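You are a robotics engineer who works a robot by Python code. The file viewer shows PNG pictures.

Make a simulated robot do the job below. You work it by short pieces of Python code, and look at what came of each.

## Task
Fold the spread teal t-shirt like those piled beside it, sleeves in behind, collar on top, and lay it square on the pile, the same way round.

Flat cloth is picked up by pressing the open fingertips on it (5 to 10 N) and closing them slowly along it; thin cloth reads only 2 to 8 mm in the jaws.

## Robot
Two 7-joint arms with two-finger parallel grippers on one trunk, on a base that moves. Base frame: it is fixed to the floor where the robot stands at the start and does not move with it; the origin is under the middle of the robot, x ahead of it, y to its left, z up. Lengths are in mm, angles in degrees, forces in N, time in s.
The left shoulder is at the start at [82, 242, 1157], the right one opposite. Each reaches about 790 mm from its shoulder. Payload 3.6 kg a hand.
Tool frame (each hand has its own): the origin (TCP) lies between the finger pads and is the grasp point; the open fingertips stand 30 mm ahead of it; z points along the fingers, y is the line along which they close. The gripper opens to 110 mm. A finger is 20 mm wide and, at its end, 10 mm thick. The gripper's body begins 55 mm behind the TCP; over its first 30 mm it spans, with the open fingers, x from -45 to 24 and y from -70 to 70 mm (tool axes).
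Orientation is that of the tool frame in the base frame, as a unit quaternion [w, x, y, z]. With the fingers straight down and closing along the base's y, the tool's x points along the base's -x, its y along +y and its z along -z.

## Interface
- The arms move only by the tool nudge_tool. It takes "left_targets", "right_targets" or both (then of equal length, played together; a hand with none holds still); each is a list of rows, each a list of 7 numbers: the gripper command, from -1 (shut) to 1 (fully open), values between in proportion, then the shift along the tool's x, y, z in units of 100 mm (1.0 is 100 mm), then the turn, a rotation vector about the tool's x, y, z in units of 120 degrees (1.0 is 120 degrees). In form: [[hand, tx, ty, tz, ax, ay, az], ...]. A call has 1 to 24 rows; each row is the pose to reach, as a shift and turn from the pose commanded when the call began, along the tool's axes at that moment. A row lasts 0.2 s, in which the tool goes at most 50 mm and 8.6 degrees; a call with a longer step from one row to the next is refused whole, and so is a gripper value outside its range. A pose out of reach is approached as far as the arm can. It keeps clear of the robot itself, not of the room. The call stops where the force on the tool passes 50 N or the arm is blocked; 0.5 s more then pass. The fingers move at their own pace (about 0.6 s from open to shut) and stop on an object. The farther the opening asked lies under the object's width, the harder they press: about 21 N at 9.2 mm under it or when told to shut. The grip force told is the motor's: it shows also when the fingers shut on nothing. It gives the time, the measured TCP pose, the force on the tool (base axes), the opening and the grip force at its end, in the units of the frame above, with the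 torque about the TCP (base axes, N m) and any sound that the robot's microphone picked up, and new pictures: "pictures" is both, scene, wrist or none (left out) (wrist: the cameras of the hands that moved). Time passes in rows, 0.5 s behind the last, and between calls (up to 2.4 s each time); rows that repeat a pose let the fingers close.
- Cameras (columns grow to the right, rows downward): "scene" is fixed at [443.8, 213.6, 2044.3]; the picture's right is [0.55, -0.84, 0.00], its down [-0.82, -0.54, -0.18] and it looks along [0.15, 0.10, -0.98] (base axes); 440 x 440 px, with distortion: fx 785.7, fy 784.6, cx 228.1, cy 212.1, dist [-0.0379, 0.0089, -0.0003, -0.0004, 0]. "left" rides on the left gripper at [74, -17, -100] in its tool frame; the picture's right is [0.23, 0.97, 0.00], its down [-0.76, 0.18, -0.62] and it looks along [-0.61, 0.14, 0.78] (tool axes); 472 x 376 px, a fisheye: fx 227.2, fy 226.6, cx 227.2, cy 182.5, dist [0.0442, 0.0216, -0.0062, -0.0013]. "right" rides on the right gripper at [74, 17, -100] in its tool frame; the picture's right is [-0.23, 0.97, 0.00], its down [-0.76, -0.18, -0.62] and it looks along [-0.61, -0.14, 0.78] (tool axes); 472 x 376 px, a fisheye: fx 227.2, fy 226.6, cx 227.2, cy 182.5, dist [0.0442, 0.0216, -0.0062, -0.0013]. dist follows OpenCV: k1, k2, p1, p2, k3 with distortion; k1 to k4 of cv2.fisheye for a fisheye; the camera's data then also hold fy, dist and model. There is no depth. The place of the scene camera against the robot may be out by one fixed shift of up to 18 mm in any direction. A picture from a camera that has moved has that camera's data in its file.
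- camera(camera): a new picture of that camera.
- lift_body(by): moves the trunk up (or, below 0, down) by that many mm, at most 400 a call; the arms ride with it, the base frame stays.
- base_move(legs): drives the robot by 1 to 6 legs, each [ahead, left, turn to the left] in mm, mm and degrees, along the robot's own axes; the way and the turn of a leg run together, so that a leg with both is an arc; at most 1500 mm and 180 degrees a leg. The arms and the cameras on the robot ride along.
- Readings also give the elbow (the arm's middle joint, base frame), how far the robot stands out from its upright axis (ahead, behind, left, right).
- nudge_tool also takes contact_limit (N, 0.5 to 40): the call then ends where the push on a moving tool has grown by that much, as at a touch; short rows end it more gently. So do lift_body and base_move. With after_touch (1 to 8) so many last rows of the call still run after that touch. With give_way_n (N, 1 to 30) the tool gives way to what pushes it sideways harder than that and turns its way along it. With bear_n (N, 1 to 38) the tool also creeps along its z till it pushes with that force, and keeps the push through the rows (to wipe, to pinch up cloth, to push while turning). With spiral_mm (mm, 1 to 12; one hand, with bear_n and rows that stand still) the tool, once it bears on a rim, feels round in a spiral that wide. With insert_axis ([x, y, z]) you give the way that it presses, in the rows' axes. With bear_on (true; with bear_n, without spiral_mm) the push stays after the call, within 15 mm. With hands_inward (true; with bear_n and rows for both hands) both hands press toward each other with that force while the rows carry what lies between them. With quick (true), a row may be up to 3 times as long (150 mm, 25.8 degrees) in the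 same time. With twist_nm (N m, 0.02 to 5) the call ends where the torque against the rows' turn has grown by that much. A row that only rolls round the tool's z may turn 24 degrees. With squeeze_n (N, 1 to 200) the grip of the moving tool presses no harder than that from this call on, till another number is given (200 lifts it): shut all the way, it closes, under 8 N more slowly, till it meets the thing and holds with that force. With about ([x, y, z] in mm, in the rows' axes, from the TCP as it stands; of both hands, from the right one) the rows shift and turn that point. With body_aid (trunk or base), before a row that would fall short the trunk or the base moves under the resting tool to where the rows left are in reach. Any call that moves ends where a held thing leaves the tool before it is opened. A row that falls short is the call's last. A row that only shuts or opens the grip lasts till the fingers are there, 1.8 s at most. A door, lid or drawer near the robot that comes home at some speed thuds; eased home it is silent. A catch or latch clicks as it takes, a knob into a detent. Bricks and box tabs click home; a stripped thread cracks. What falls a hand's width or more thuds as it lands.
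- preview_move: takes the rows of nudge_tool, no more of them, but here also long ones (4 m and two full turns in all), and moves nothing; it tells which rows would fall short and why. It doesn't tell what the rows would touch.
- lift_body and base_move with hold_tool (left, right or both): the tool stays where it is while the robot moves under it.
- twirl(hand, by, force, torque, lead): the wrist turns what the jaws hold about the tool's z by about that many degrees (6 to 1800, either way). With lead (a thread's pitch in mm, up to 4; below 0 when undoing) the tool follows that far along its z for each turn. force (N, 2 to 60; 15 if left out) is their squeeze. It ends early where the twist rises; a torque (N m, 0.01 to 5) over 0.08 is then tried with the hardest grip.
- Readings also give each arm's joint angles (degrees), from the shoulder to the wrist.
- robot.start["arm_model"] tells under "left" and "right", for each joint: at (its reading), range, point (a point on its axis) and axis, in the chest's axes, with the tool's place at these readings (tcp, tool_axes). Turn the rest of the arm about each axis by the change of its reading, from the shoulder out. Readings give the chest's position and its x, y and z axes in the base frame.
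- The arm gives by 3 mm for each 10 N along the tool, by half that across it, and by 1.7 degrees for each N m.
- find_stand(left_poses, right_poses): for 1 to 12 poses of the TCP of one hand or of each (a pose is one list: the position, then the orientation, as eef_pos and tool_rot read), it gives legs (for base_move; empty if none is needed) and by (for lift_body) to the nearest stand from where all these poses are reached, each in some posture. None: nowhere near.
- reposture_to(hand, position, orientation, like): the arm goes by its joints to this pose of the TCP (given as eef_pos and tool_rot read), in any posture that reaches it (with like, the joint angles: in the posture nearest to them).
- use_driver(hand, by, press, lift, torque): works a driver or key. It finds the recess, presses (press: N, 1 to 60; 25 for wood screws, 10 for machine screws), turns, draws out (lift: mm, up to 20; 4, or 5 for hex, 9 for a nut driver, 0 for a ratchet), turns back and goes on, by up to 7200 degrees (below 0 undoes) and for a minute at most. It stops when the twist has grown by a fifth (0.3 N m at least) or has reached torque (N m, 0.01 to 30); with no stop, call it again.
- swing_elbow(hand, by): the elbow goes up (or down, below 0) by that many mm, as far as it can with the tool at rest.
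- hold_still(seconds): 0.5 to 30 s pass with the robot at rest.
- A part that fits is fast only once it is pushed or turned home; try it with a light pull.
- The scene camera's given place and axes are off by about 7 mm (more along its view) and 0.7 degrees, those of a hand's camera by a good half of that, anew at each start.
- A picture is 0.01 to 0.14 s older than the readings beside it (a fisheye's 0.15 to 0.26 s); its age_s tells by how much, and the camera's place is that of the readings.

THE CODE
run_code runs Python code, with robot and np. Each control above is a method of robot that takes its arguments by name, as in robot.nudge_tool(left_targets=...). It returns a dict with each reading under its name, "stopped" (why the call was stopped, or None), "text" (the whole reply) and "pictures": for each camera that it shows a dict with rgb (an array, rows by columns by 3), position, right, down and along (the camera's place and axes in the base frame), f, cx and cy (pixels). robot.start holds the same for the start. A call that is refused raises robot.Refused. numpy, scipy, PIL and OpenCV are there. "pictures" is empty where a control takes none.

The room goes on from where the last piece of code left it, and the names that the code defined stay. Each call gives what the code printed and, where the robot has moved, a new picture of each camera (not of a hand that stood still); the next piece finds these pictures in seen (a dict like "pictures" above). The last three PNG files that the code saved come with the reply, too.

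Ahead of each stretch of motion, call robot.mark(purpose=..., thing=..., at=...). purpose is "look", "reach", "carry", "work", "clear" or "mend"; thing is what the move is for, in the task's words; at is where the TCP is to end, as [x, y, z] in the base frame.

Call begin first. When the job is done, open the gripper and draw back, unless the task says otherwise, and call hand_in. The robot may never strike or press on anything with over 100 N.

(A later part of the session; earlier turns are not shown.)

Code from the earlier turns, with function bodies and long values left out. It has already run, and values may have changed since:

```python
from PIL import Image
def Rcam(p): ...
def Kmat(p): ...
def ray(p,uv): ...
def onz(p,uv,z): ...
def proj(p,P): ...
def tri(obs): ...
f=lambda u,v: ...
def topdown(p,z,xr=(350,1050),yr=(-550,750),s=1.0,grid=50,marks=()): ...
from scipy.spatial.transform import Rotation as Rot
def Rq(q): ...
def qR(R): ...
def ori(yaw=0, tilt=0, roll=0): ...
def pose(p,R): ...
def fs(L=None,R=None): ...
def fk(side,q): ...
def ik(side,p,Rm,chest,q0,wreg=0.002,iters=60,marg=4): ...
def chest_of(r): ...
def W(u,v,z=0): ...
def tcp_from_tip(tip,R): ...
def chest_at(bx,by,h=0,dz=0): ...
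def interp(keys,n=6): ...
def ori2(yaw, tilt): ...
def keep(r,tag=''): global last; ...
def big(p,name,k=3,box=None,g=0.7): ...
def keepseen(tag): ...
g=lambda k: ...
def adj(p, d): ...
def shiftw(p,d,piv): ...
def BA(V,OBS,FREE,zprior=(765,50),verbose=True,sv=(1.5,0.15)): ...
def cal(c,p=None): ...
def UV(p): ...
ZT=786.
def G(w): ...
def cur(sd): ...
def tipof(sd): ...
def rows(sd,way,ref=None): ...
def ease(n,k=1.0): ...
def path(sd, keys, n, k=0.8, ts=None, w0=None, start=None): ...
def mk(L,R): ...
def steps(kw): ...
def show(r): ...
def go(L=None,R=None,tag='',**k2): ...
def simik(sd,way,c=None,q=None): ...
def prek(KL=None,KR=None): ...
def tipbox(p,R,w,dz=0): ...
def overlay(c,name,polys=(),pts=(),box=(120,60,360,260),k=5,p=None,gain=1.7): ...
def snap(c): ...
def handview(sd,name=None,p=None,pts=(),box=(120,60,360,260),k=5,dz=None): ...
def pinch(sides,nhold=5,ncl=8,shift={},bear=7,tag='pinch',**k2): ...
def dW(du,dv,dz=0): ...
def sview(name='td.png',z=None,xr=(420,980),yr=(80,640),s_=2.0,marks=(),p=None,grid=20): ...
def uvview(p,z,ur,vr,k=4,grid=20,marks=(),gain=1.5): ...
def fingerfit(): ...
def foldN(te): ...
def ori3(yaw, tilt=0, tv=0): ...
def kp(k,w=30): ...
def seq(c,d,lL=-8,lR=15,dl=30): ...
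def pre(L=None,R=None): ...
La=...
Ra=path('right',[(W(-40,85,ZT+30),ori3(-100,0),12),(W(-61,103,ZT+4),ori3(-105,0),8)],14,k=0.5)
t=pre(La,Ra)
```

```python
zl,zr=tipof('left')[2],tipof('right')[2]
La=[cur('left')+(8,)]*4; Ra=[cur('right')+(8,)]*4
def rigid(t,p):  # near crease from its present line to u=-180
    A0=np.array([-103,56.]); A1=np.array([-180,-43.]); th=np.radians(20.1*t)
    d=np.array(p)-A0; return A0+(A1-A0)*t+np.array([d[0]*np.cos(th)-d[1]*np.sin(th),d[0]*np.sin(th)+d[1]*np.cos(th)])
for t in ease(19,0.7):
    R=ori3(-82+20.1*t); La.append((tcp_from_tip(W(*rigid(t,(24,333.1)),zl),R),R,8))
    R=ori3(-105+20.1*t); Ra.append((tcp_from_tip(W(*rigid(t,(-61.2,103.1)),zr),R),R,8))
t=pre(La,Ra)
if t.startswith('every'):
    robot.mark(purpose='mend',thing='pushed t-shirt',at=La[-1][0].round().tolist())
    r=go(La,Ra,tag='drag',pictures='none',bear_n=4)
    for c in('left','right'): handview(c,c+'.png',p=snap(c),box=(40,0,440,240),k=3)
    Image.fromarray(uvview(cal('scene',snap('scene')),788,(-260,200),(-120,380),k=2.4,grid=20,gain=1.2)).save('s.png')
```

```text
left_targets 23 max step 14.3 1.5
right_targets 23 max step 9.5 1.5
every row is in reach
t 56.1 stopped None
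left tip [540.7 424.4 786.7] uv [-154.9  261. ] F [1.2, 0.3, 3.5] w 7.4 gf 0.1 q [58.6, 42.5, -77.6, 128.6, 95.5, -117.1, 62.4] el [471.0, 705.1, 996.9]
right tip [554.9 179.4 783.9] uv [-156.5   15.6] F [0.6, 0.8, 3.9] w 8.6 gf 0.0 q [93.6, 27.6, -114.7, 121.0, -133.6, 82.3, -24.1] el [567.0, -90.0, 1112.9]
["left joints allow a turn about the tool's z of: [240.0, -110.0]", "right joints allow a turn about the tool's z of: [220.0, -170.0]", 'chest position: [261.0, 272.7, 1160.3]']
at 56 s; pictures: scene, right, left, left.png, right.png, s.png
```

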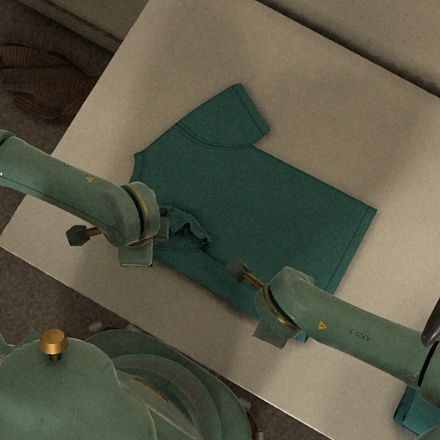

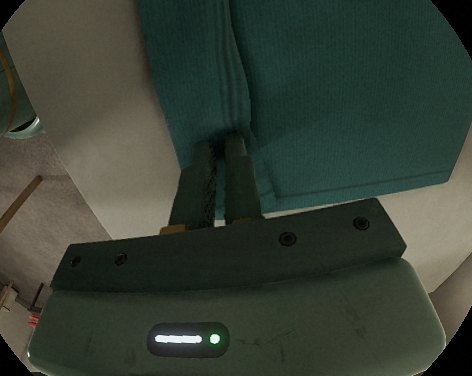

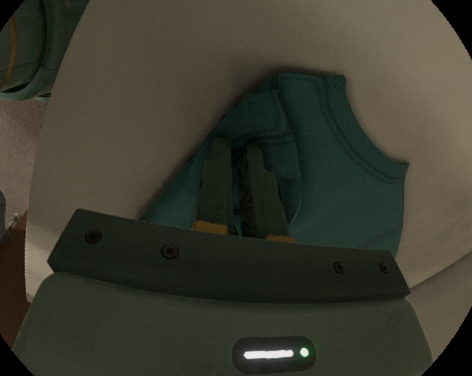

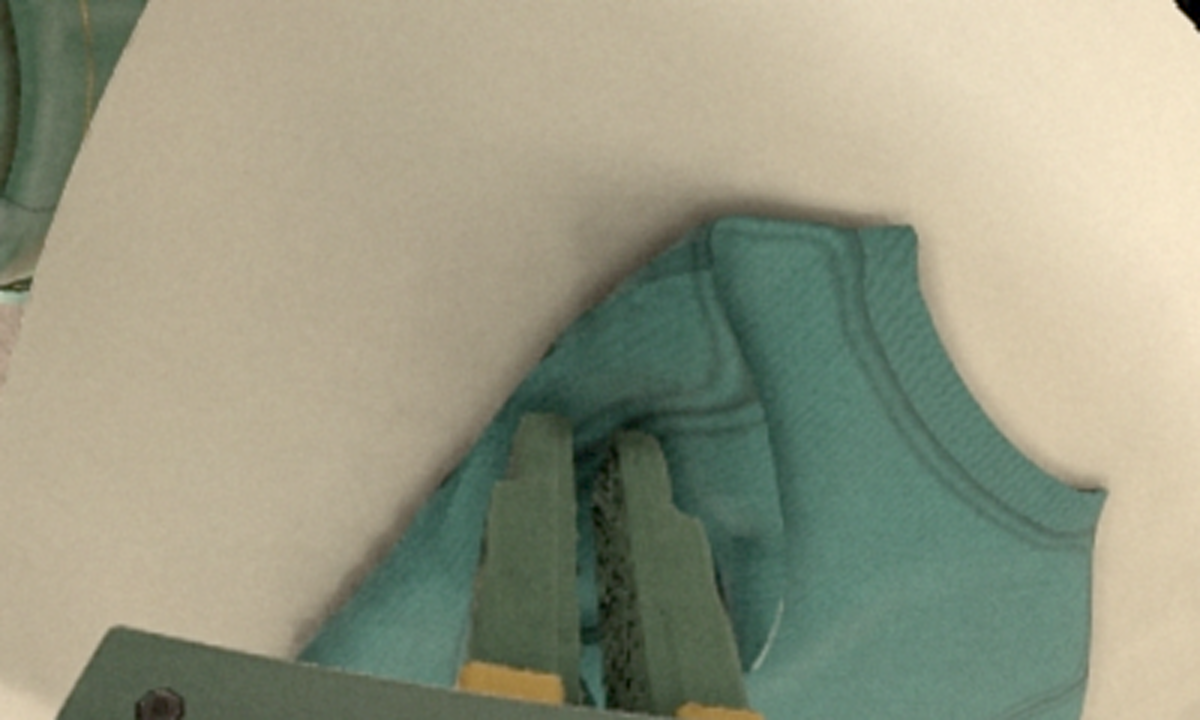

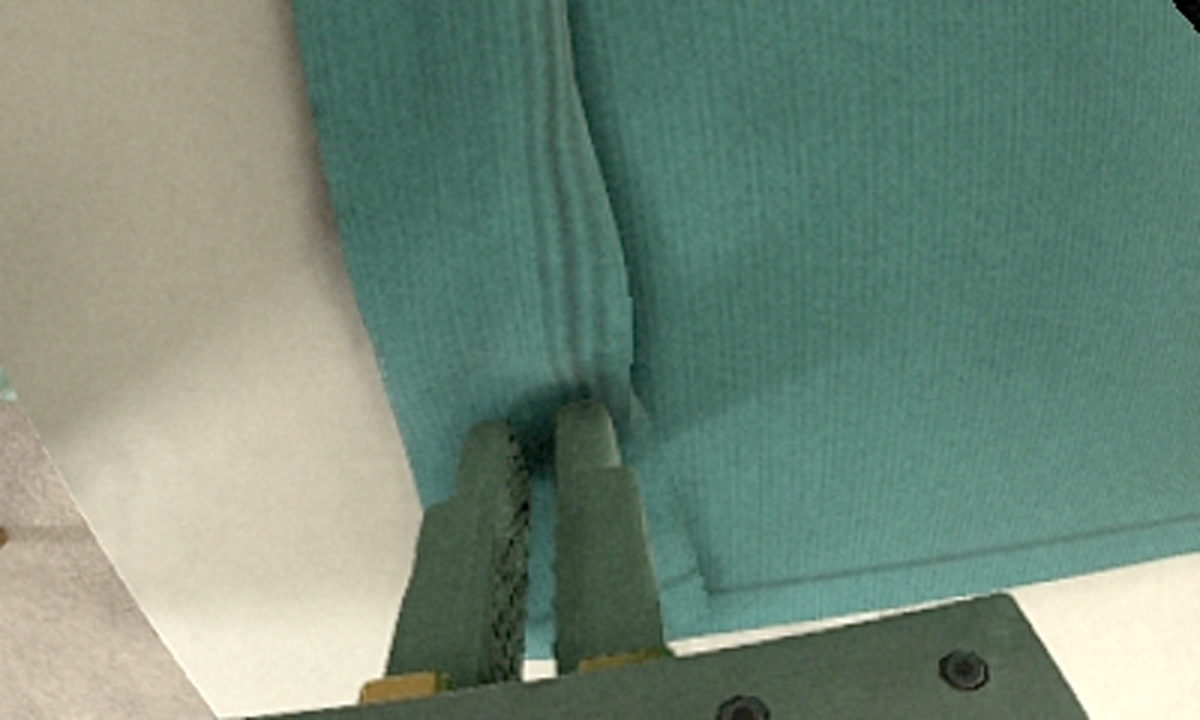

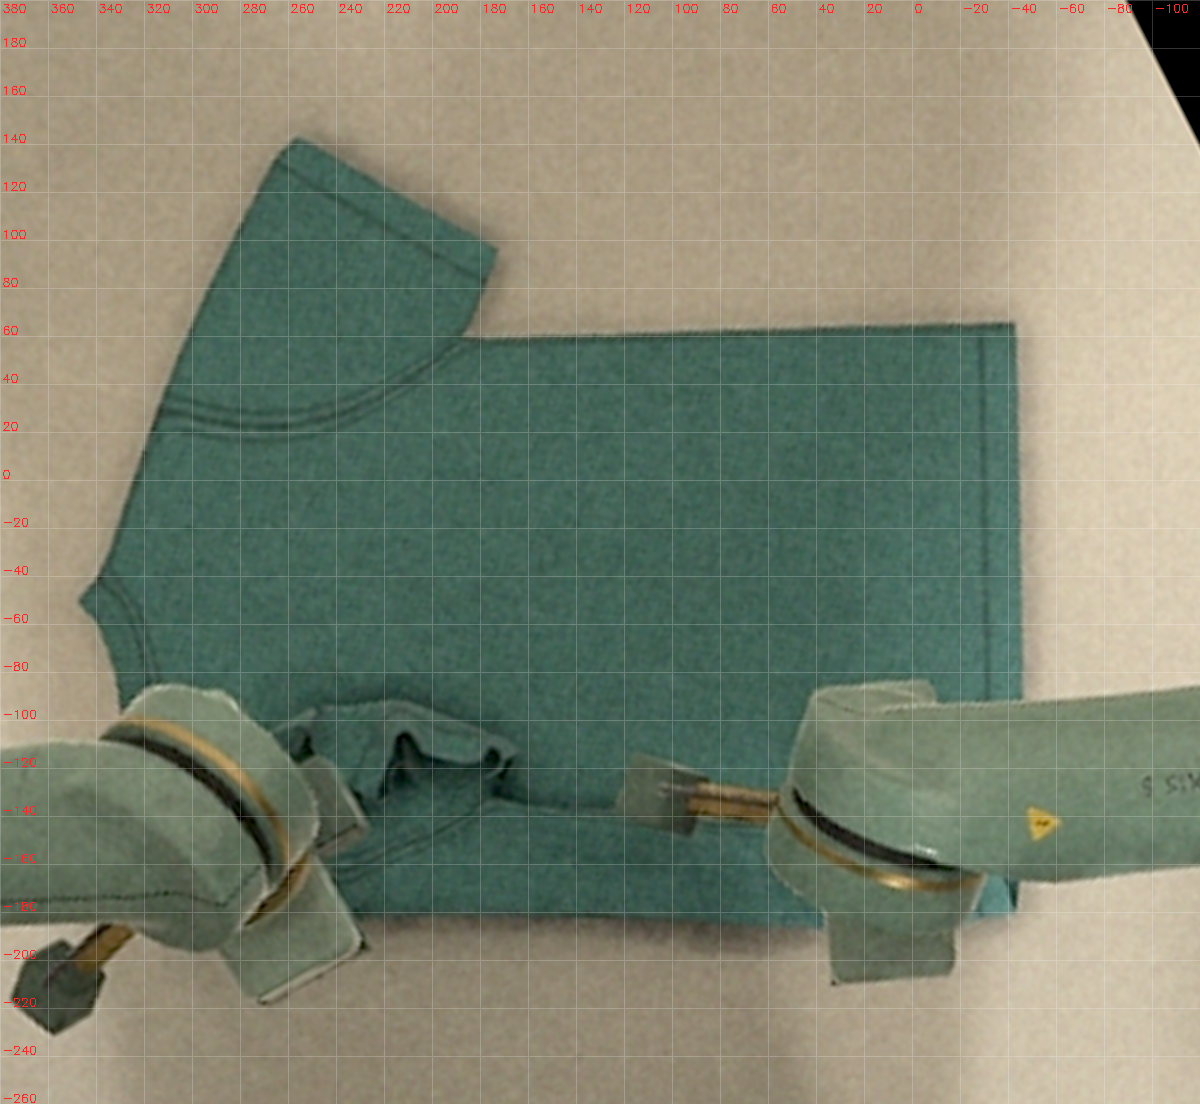

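```python
La=path('left',[(W(-157,255,ZT+24),ori3(-72),5),(W(-160,226,ZT+26),ori3(-90),3)],6,k=0.5)
t=pre(La,None)
if t.startswith('every'):
    robot.mark(purpose='mend',thing='curled near cuff of the t-shirt',at=La[-1][0].round().tolist())
    r=go(La,None,tag='cuff0',pictures='none')
    P6={c:snap(c) for c in('scene','left','right')}
    handview('left','left.png',p=P6['left'],box=(160,40,440,240),k=4)
    Image.fromarray(uvview(cal('left',P6['left']),795,(-200,-40),(120,340),k=5,grid=10,gain=1.7)).save('l.png')
    Image.fromarray(uvview(cal('scene',P6['scene']),795,(-200,-40),(120,340),k=5,grid=10,gain=1.5)).save('s.png')
```

```text
left_targets 6 max step 11.9 5.9
every row is in reach
t 57.8 stopped None
left tip [536.9 389.4 810.2] uv [-160.9  226.4] F [0.0, 0.2, -0.1] w 3.9 gf 0.0 q [63.6, 36.0, -79.5, 128.9, 102.1, -122.3, 43.2] el [500.1, 675.0, 1002.0]
right tip [554.9 179.5 783.9] uv [-156.5   15.7] F [0.7, 0.2, 3.7] w 8.6 gf 0.0 q [93.6, 27.5, -114.7, 120.9, -133.5, 82.4, -24.1] el [567.0, -89.1, 1113.1]
["left joints allow a turn about the tool's z of: [230.0, -130.0]", 'chest position: [261.0, 272.7, 1160.3]']
at 58 s; pictures: scene, left, left.png, l.png, s.png
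```

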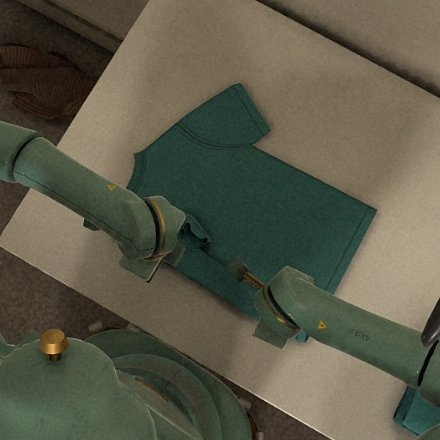

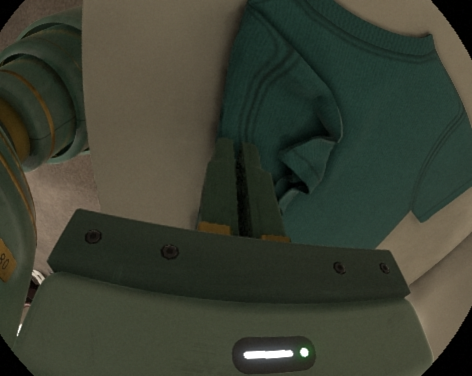

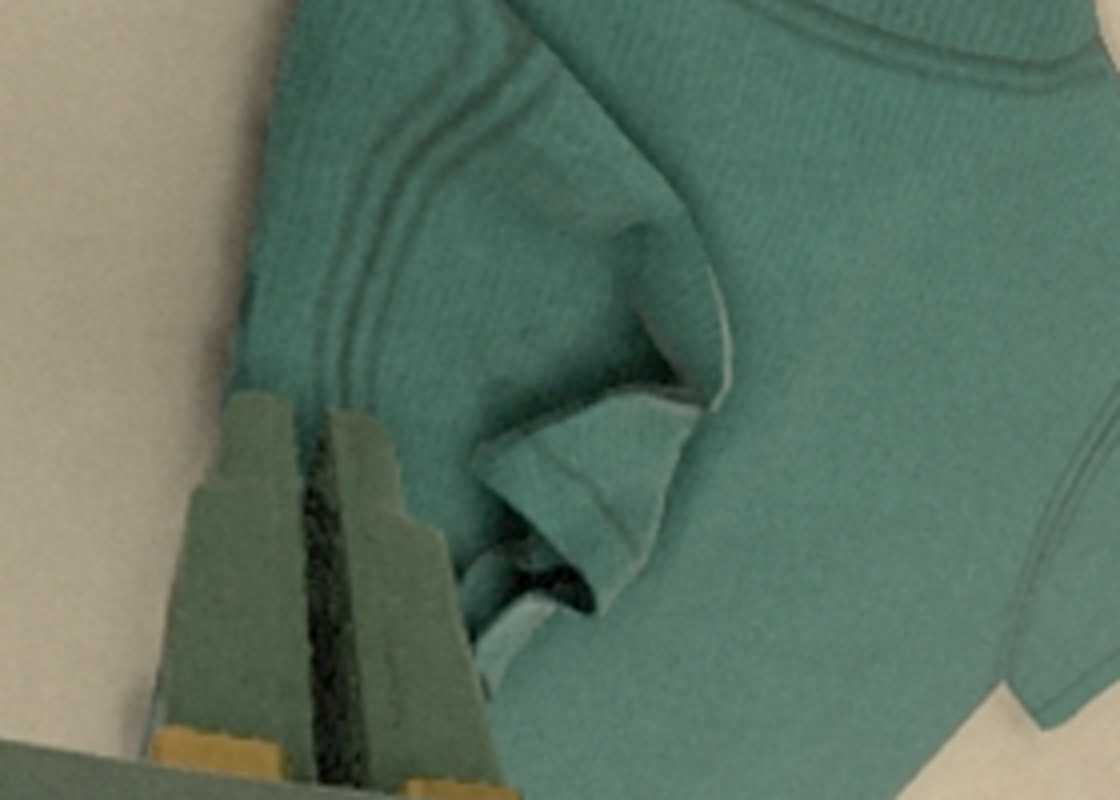

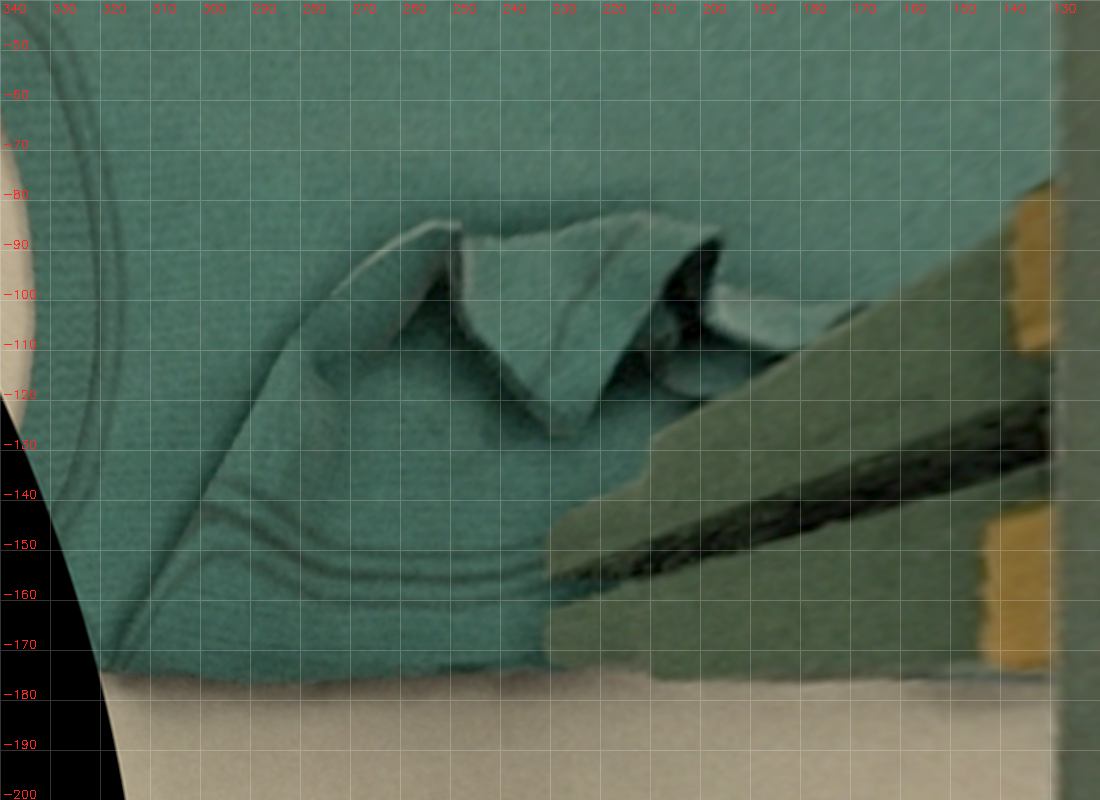

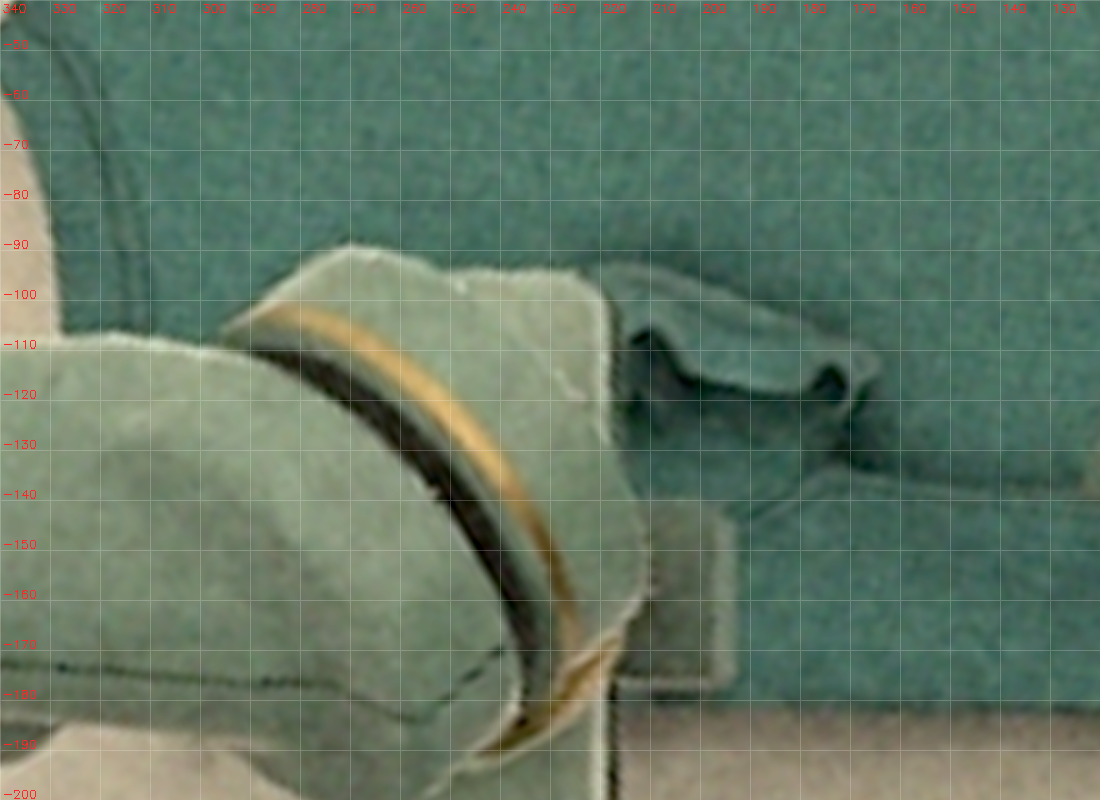

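```python
La=path('left',[(W(-152,223,798),ori3(-90),3),(W(-110,222,798),ori3(-90),3),(W(-70,221,799),ori3(-90),3),(W(-40,220,800),ori3(-90),3),(W(-15,222,825),ori3(-90),10)],14,k=0.4)
t=pre(La,None)
if t.startswith('every'):
    robot.mark(purpose='mend',thing='curled near cuff of the t-shirt',at=La[-1][0].round().tolist())
    r=go(La,None,tag='cuff1',pictures='none')
    P7={c:snap(c) for c in('scene','left','right')}
    handview('left','left.png',p=P7['left'],box=(40,0,440,240),k=3)
    Image.fromarray(uvview(cal('scene',P7['scene']),788,(-260,200),(-120,380),k=2.4,grid=20,gain=1.2)).save('s.png')
```

```text
left_targets 14 max step 14.4 0.2
every row is in reach
t 60.9 stopped None
left tip [682.9 394.6 825.1] uv [-14.9 222.1] F [0.0, 0.2, -0.4] w 8.6 gf 0.0 q [68.5, 28.4, -69.0, 99.1, 105.4, -121.8, 19.0] el [531.1, 639.0, 1016.2]
right tip [554.9 179.5 783.9] uv [-156.5   15.7] F [0.4, 0.2, 4.3] w 8.6 gf 0.1 q [93.6, 27.6, -114.7, 121.0, -133.5, 82.4, -24.1] el [567.0, -89.1, 1113.1]
["left joints allow a turn about the tool's z of: [200.0, -160.0]", 'chest position: [261.2, 272.7, 1159.9]']
at 61 s; pictures: scene, left, left.png, s.png
```

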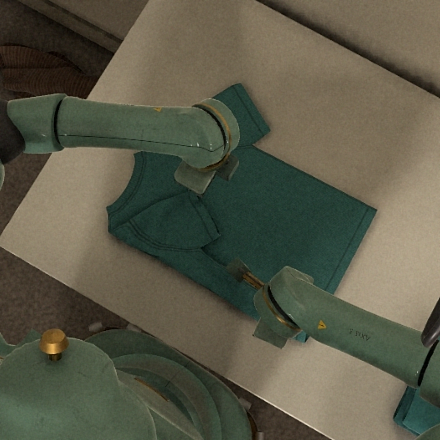

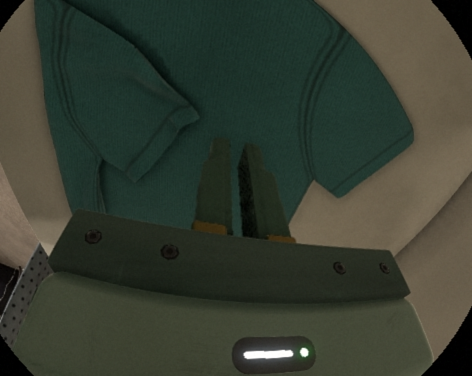

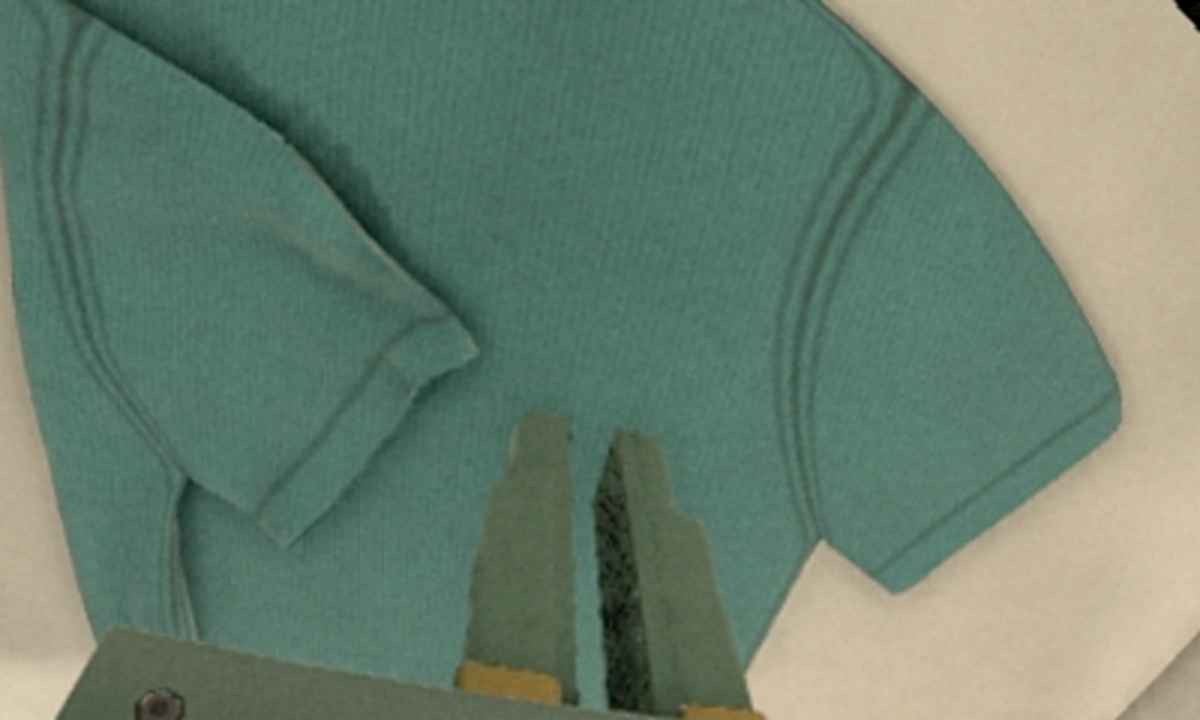

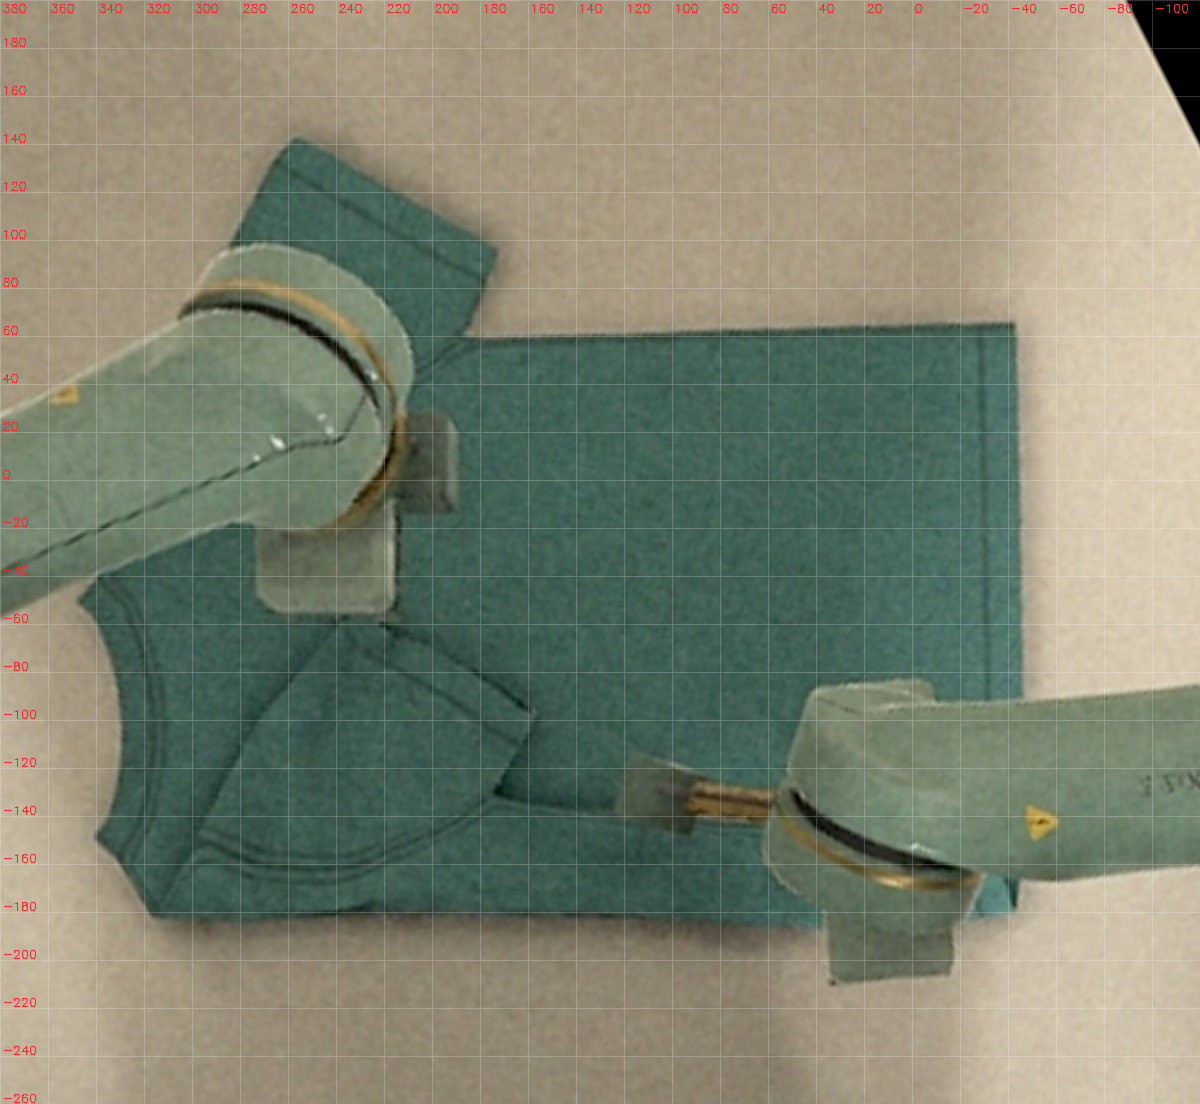

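```python
CF=(115.4,254.3); HF=(44,-26)
La=path('left',[(W(70,245,826),ori3(-110),30),(W(*CF,798),ori3(-119),36)],12,k=0.6)
Ra=path('right',[(W(-148,13,812),ori3(-86),10),(W(-50,-8,828),ori3(-88),25),(W(30,-24,812),ori3(-89),34),(W(*HF,796),ori3(-88),34)],12,k=0.6)
t=pre(La,Ra)
if t.startswith('every'):
    robot.mark(purpose='reach',thing='far sleeve and far hem corner of the t-shirt',at=La[-1][0].round().tolist())
    r=go(La,Ra,tag='overF',pictures='none')
    for c in('left','right'): handview(c,c+'.png',p=snap(c),box=(120,60,360,230),k=5,dz=13)
```

```text
left_targets 12 max step 15.2 3.6
right_targets 12 max step 30.3 0.6
every row is in reach
t 64.0 stopped None
left tip [811.1 435.1 797.2] uv [115.6 254.4] F [-0.2, 0.2, 0.0] w 36.3 gf 0.0 q [71.5, 15.6, -59.3, 57.4, 92.4, -112.6, -45.1] el [557.1, 574.9, 1024.0]
right tip [757.4 151.1 795. ] uv [ 43.8 -25.6] F [0.0, 0.0, 0.0] w 32.0 gf 0.1 q [95.3, 20.5, -109.8, 75.6, -112.5, 80.8, -63.0] el [580.9, -51.9, 1122.9]
["left joints allow a turn about the tool's z of: [120.0, -210.0]", "right joints allow a turn about the tool's z of: [260.0, -110.0]", 'chest position: [261.5, 272.5, 1159.9]']
at 64 s; pictures: scene, right, left, left.png, right.png
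```

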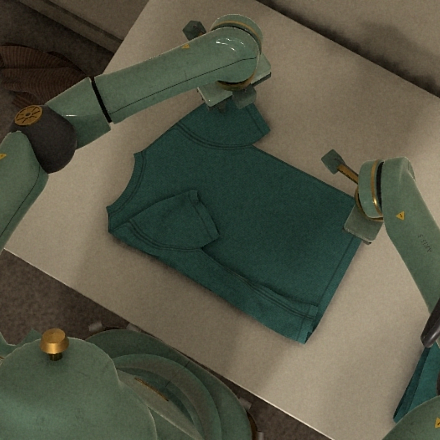

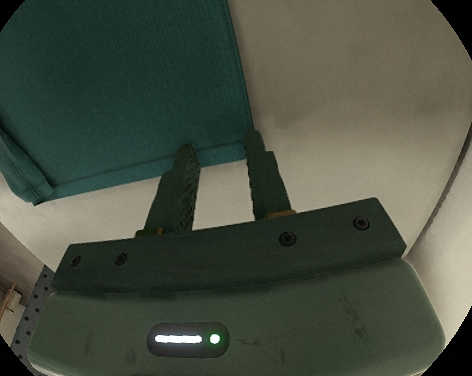

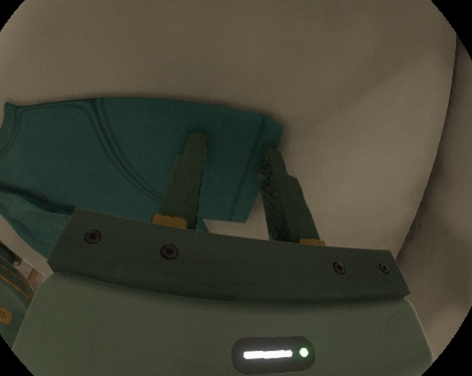

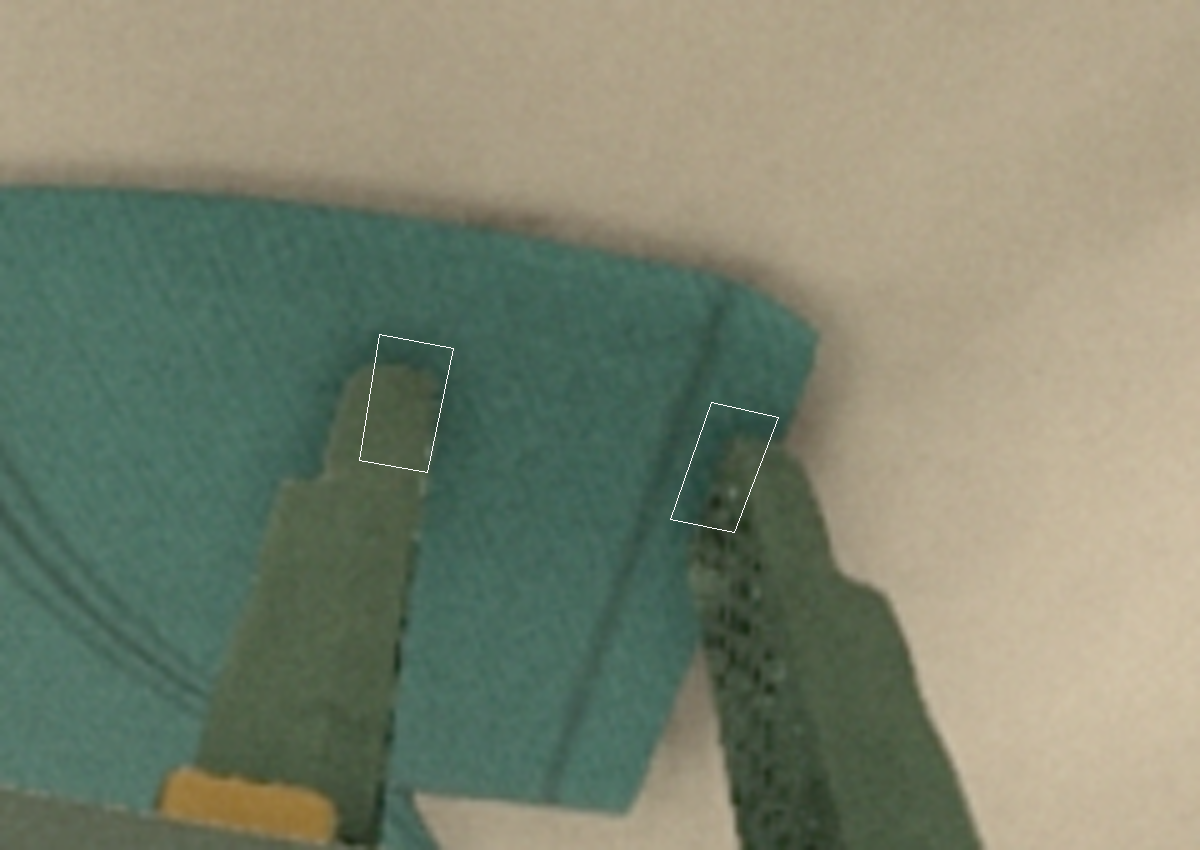

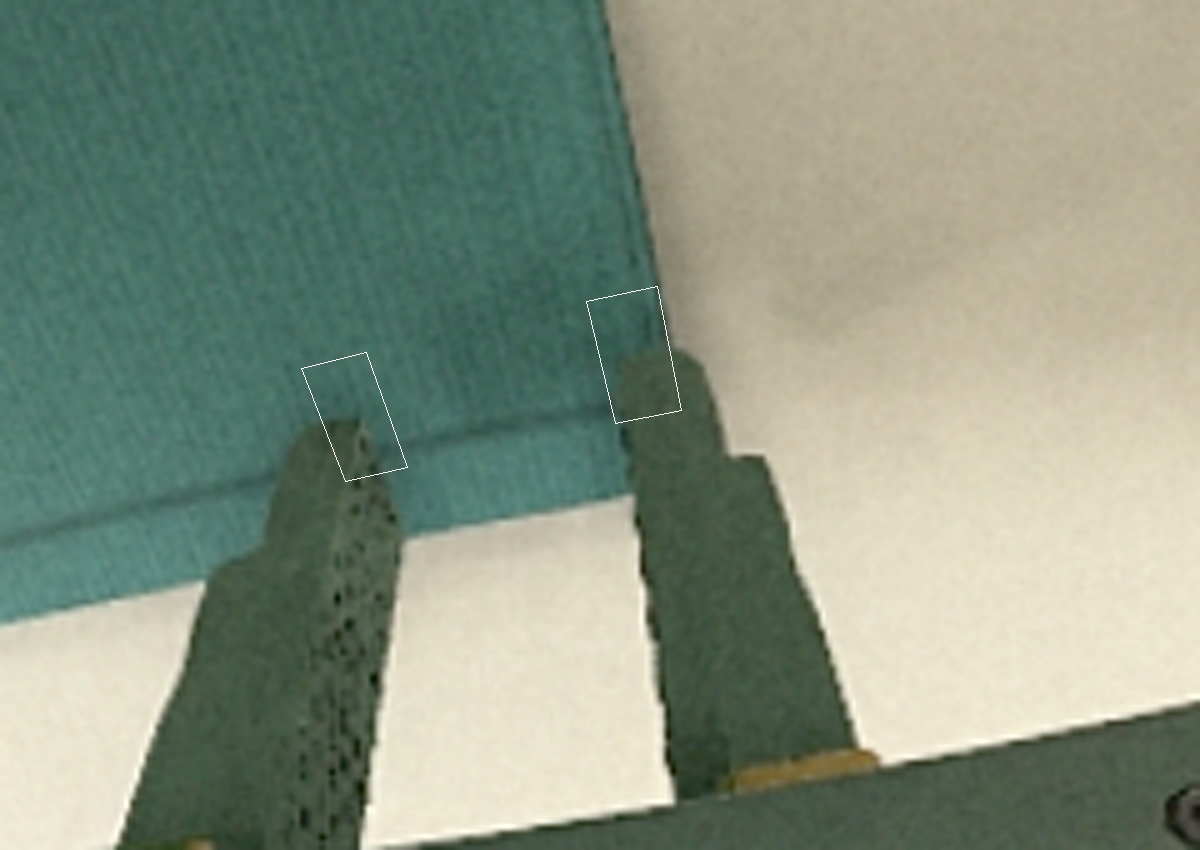

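```python
def pinchway(sd,tip,R,w,shift,nd=2,nh=5,ncl=8):
    way=path(sd,[(tip,R,w)],nd,k=0); way+=way[-1:]*nh; p_=way[-1][0]
    return way+[(p_+shift*min(1,(i+1)/(ncl-1)),R,w*(1-(i+1)/ncl)) for i in range(ncl)]+[(p_+shift,R,0)]*2
n_=np.array([0.875,-0.485]); e_=np.array([0.485,0.875])
CF=np.array([115.6,254.4])+4*n_+8*e_
La=pinchway('left',W(*CF,790),ori3(-119),36.3,dW(*(-15*n_)))
Ra=pinchway('right',W(42.5,-30,788),ori3(-88),35.5,dW(-15,0))
robot.mark(purpose='reach',thing='far sleeve and far hem corner of the t-shirt',at=La[-1][0].round().tolist())
r=go(La,Ra,tag='pinchF',bear_n=7,pictures='none')
for c in('left','right'): handview(c,c+'.png',p=snap(c),box=(120,60,360,230),k=4)
Image.fromarray(uvview(cal('scene',snap('scene')),788,(-260,200),(-120,380),k=2.4,grid=20,gain=1.2)).save('s.png')
```

```text
t 68.0 stopped None
left tip [804.6 446.8 787.5] uv [109.9 266.4] F [1.6, -0.6, 6.2] w 4.7 gf 21.6 q [69.6, 18.0, -59.2, 60.4, 91.3, -111.4, -45.0] el [549.9, 587.1, 1016.0]
right tip [742.  145.9 781.1] uv [ 28.1 -29.8] F [0.5, 0.4, 7.2] w 4.3 gf 21.1 q [93.9, 22.6, -110.2, 79.0, -113.7, 78.9, -60.4] el [577.2, -63.2, 1115.0]
["left joints allow a turn about the tool's z of: [120.0, -210.0]", "right joints allow a turn about the tool's z of: [250.0, -110.0]", 'chest position: [260.6, 272.7, 1160.1]']
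at 68 s; pictures: scene, right, left, left.png, right.png, s.png
```

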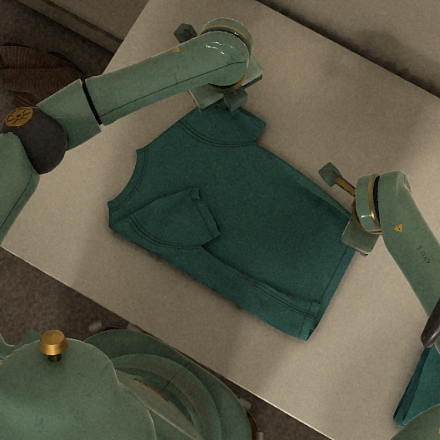

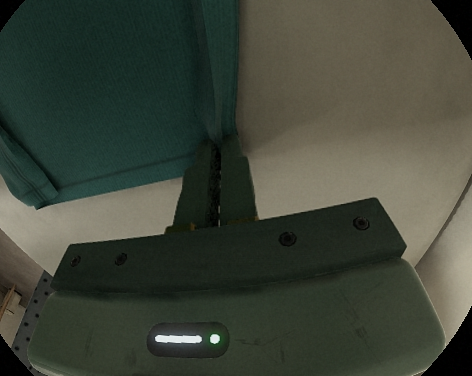

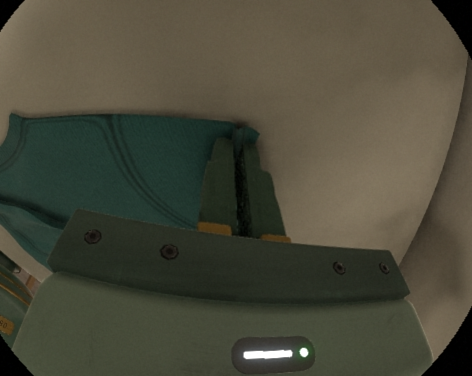

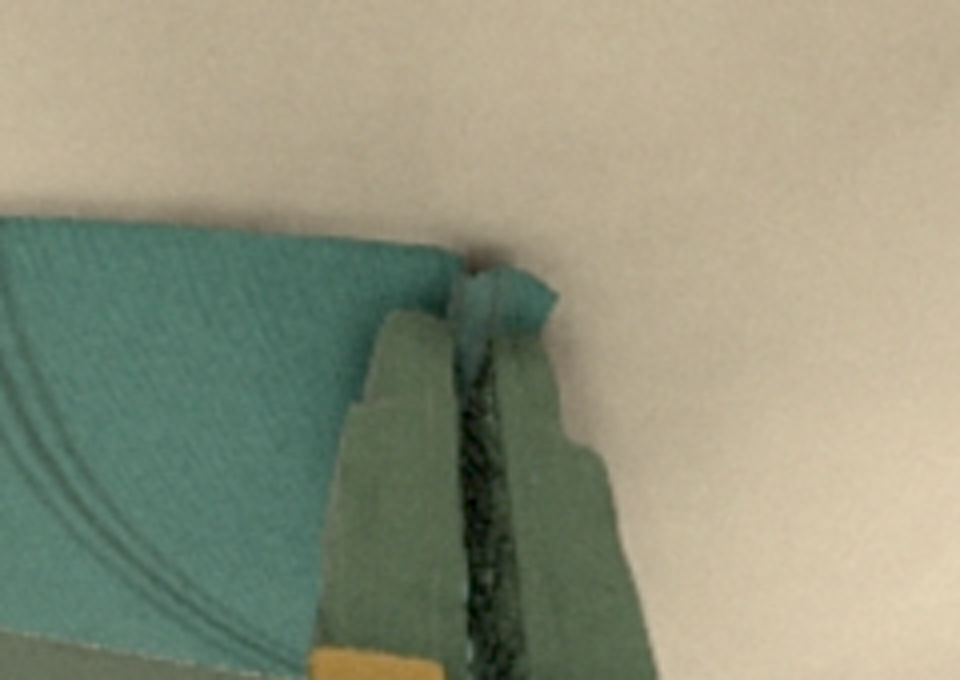

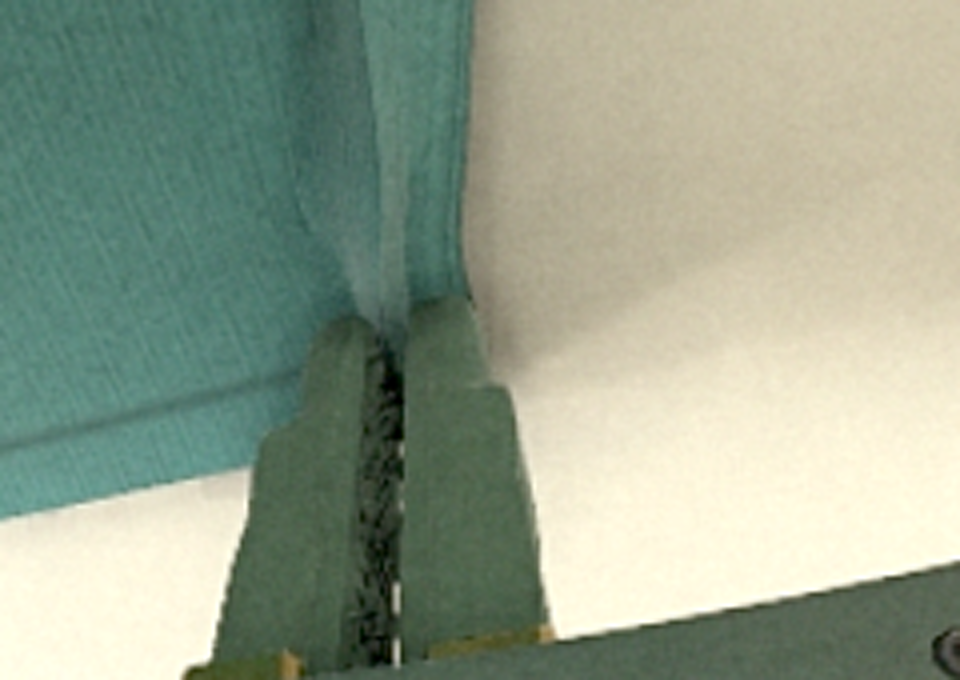

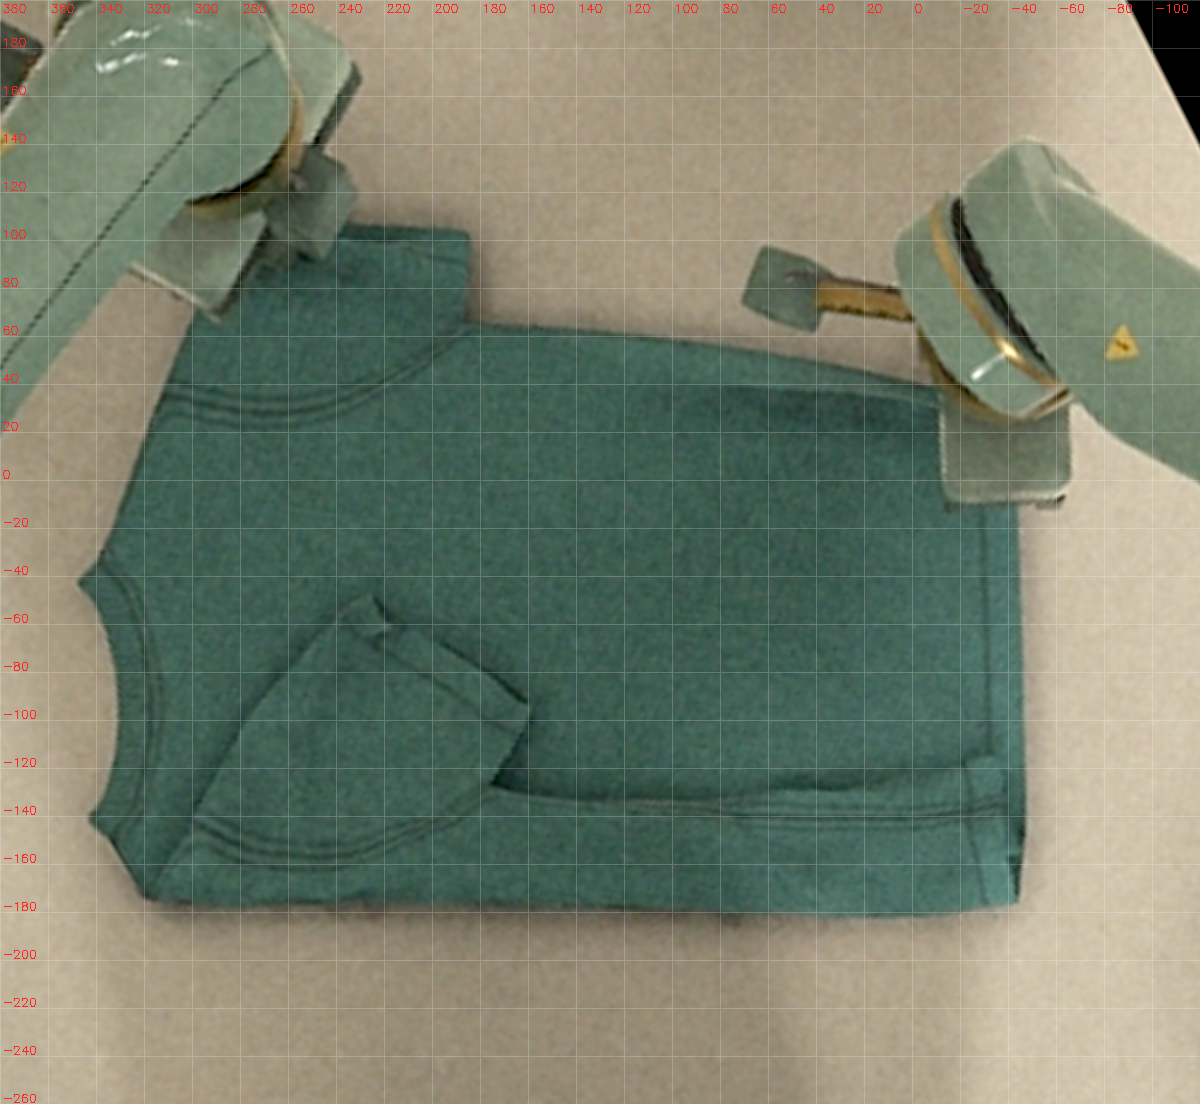

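```python
ZL,ZR=783.,780.   # table height as each arm reads it
La=path('left',[(W(76,266,ZL+58),ori3(-108,4),0),(W(-4,265,ZL+90),ori3(-90,10),0),(W(-70,264,ZL+64),ori3(-75,14),0),(W(-100,264,ZL+25),ori3(-66,15),0)],16,k=0.6,w0=0)
Ra=path('right',[(W(18,-30,ZR+19),ori3(-88,3),0),(W(-8,-29,ZR+29),ori3(-89,7),0),(W(-27,-28,ZR+24),ori3(-90,10),0),(W(-37,-28,ZR+14),ori3(-90,10),0)],16,k=0.6,w0=0,ts=[0,.24,.55,.82,1])
t=pre(La,Ra)
if t.startswith('every'):
    robot.mark(purpose='work',thing='fold the far side and sleeve of the t-shirt in',at=La[-1][0].round().tolist())
    r=go(La,Ra,tag='foldF',pictures='none')
    for c in('left','right'): handview(c,c+'.png',p=snap(c),box=(40,0,440,240),k=3)
    Image.fromarray(uvview(cal('scene',snap('scene')),790,(-240,100),(-120,380),k=2.4,grid=20,gain=1.2)).save('s.png')
```

```text
left_targets 16 max step 24.4 5.0
right_targets 16 max step 8.5 1.1
every row is in reach
t 71.6 stopped None
left tip [594.7 431.5 805.5] uv [-100.6  264.7] F [0.2, 0.2, -0.3] w 4.3 gf 21.1 q [57.9, 42.9, -74.7, 130.3, 82.9, -118.5, 56.8] el [469.1, 707.0, 997.0]
right tip [676.1 143.9 791.2] uv [-37.8 -27.6] F [0.2, -0.2, 0.3] w 4.3 gf 21.3 q [95.9, 32.0, -113.2, 107.5, -133.6, 76.6, -32.2] el [559.1, -110.9, 1126.1]
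["left joints allow a turn about the tool's z of: [230.0, -130.0]", "right joints allow a turn about the tool's z of: [230.0, -160.0]", 'chest position: [261.5, 272.6, 1159.9]']
at 72 s; pictures: scene, right, left, left.png, right.png, s.png
```

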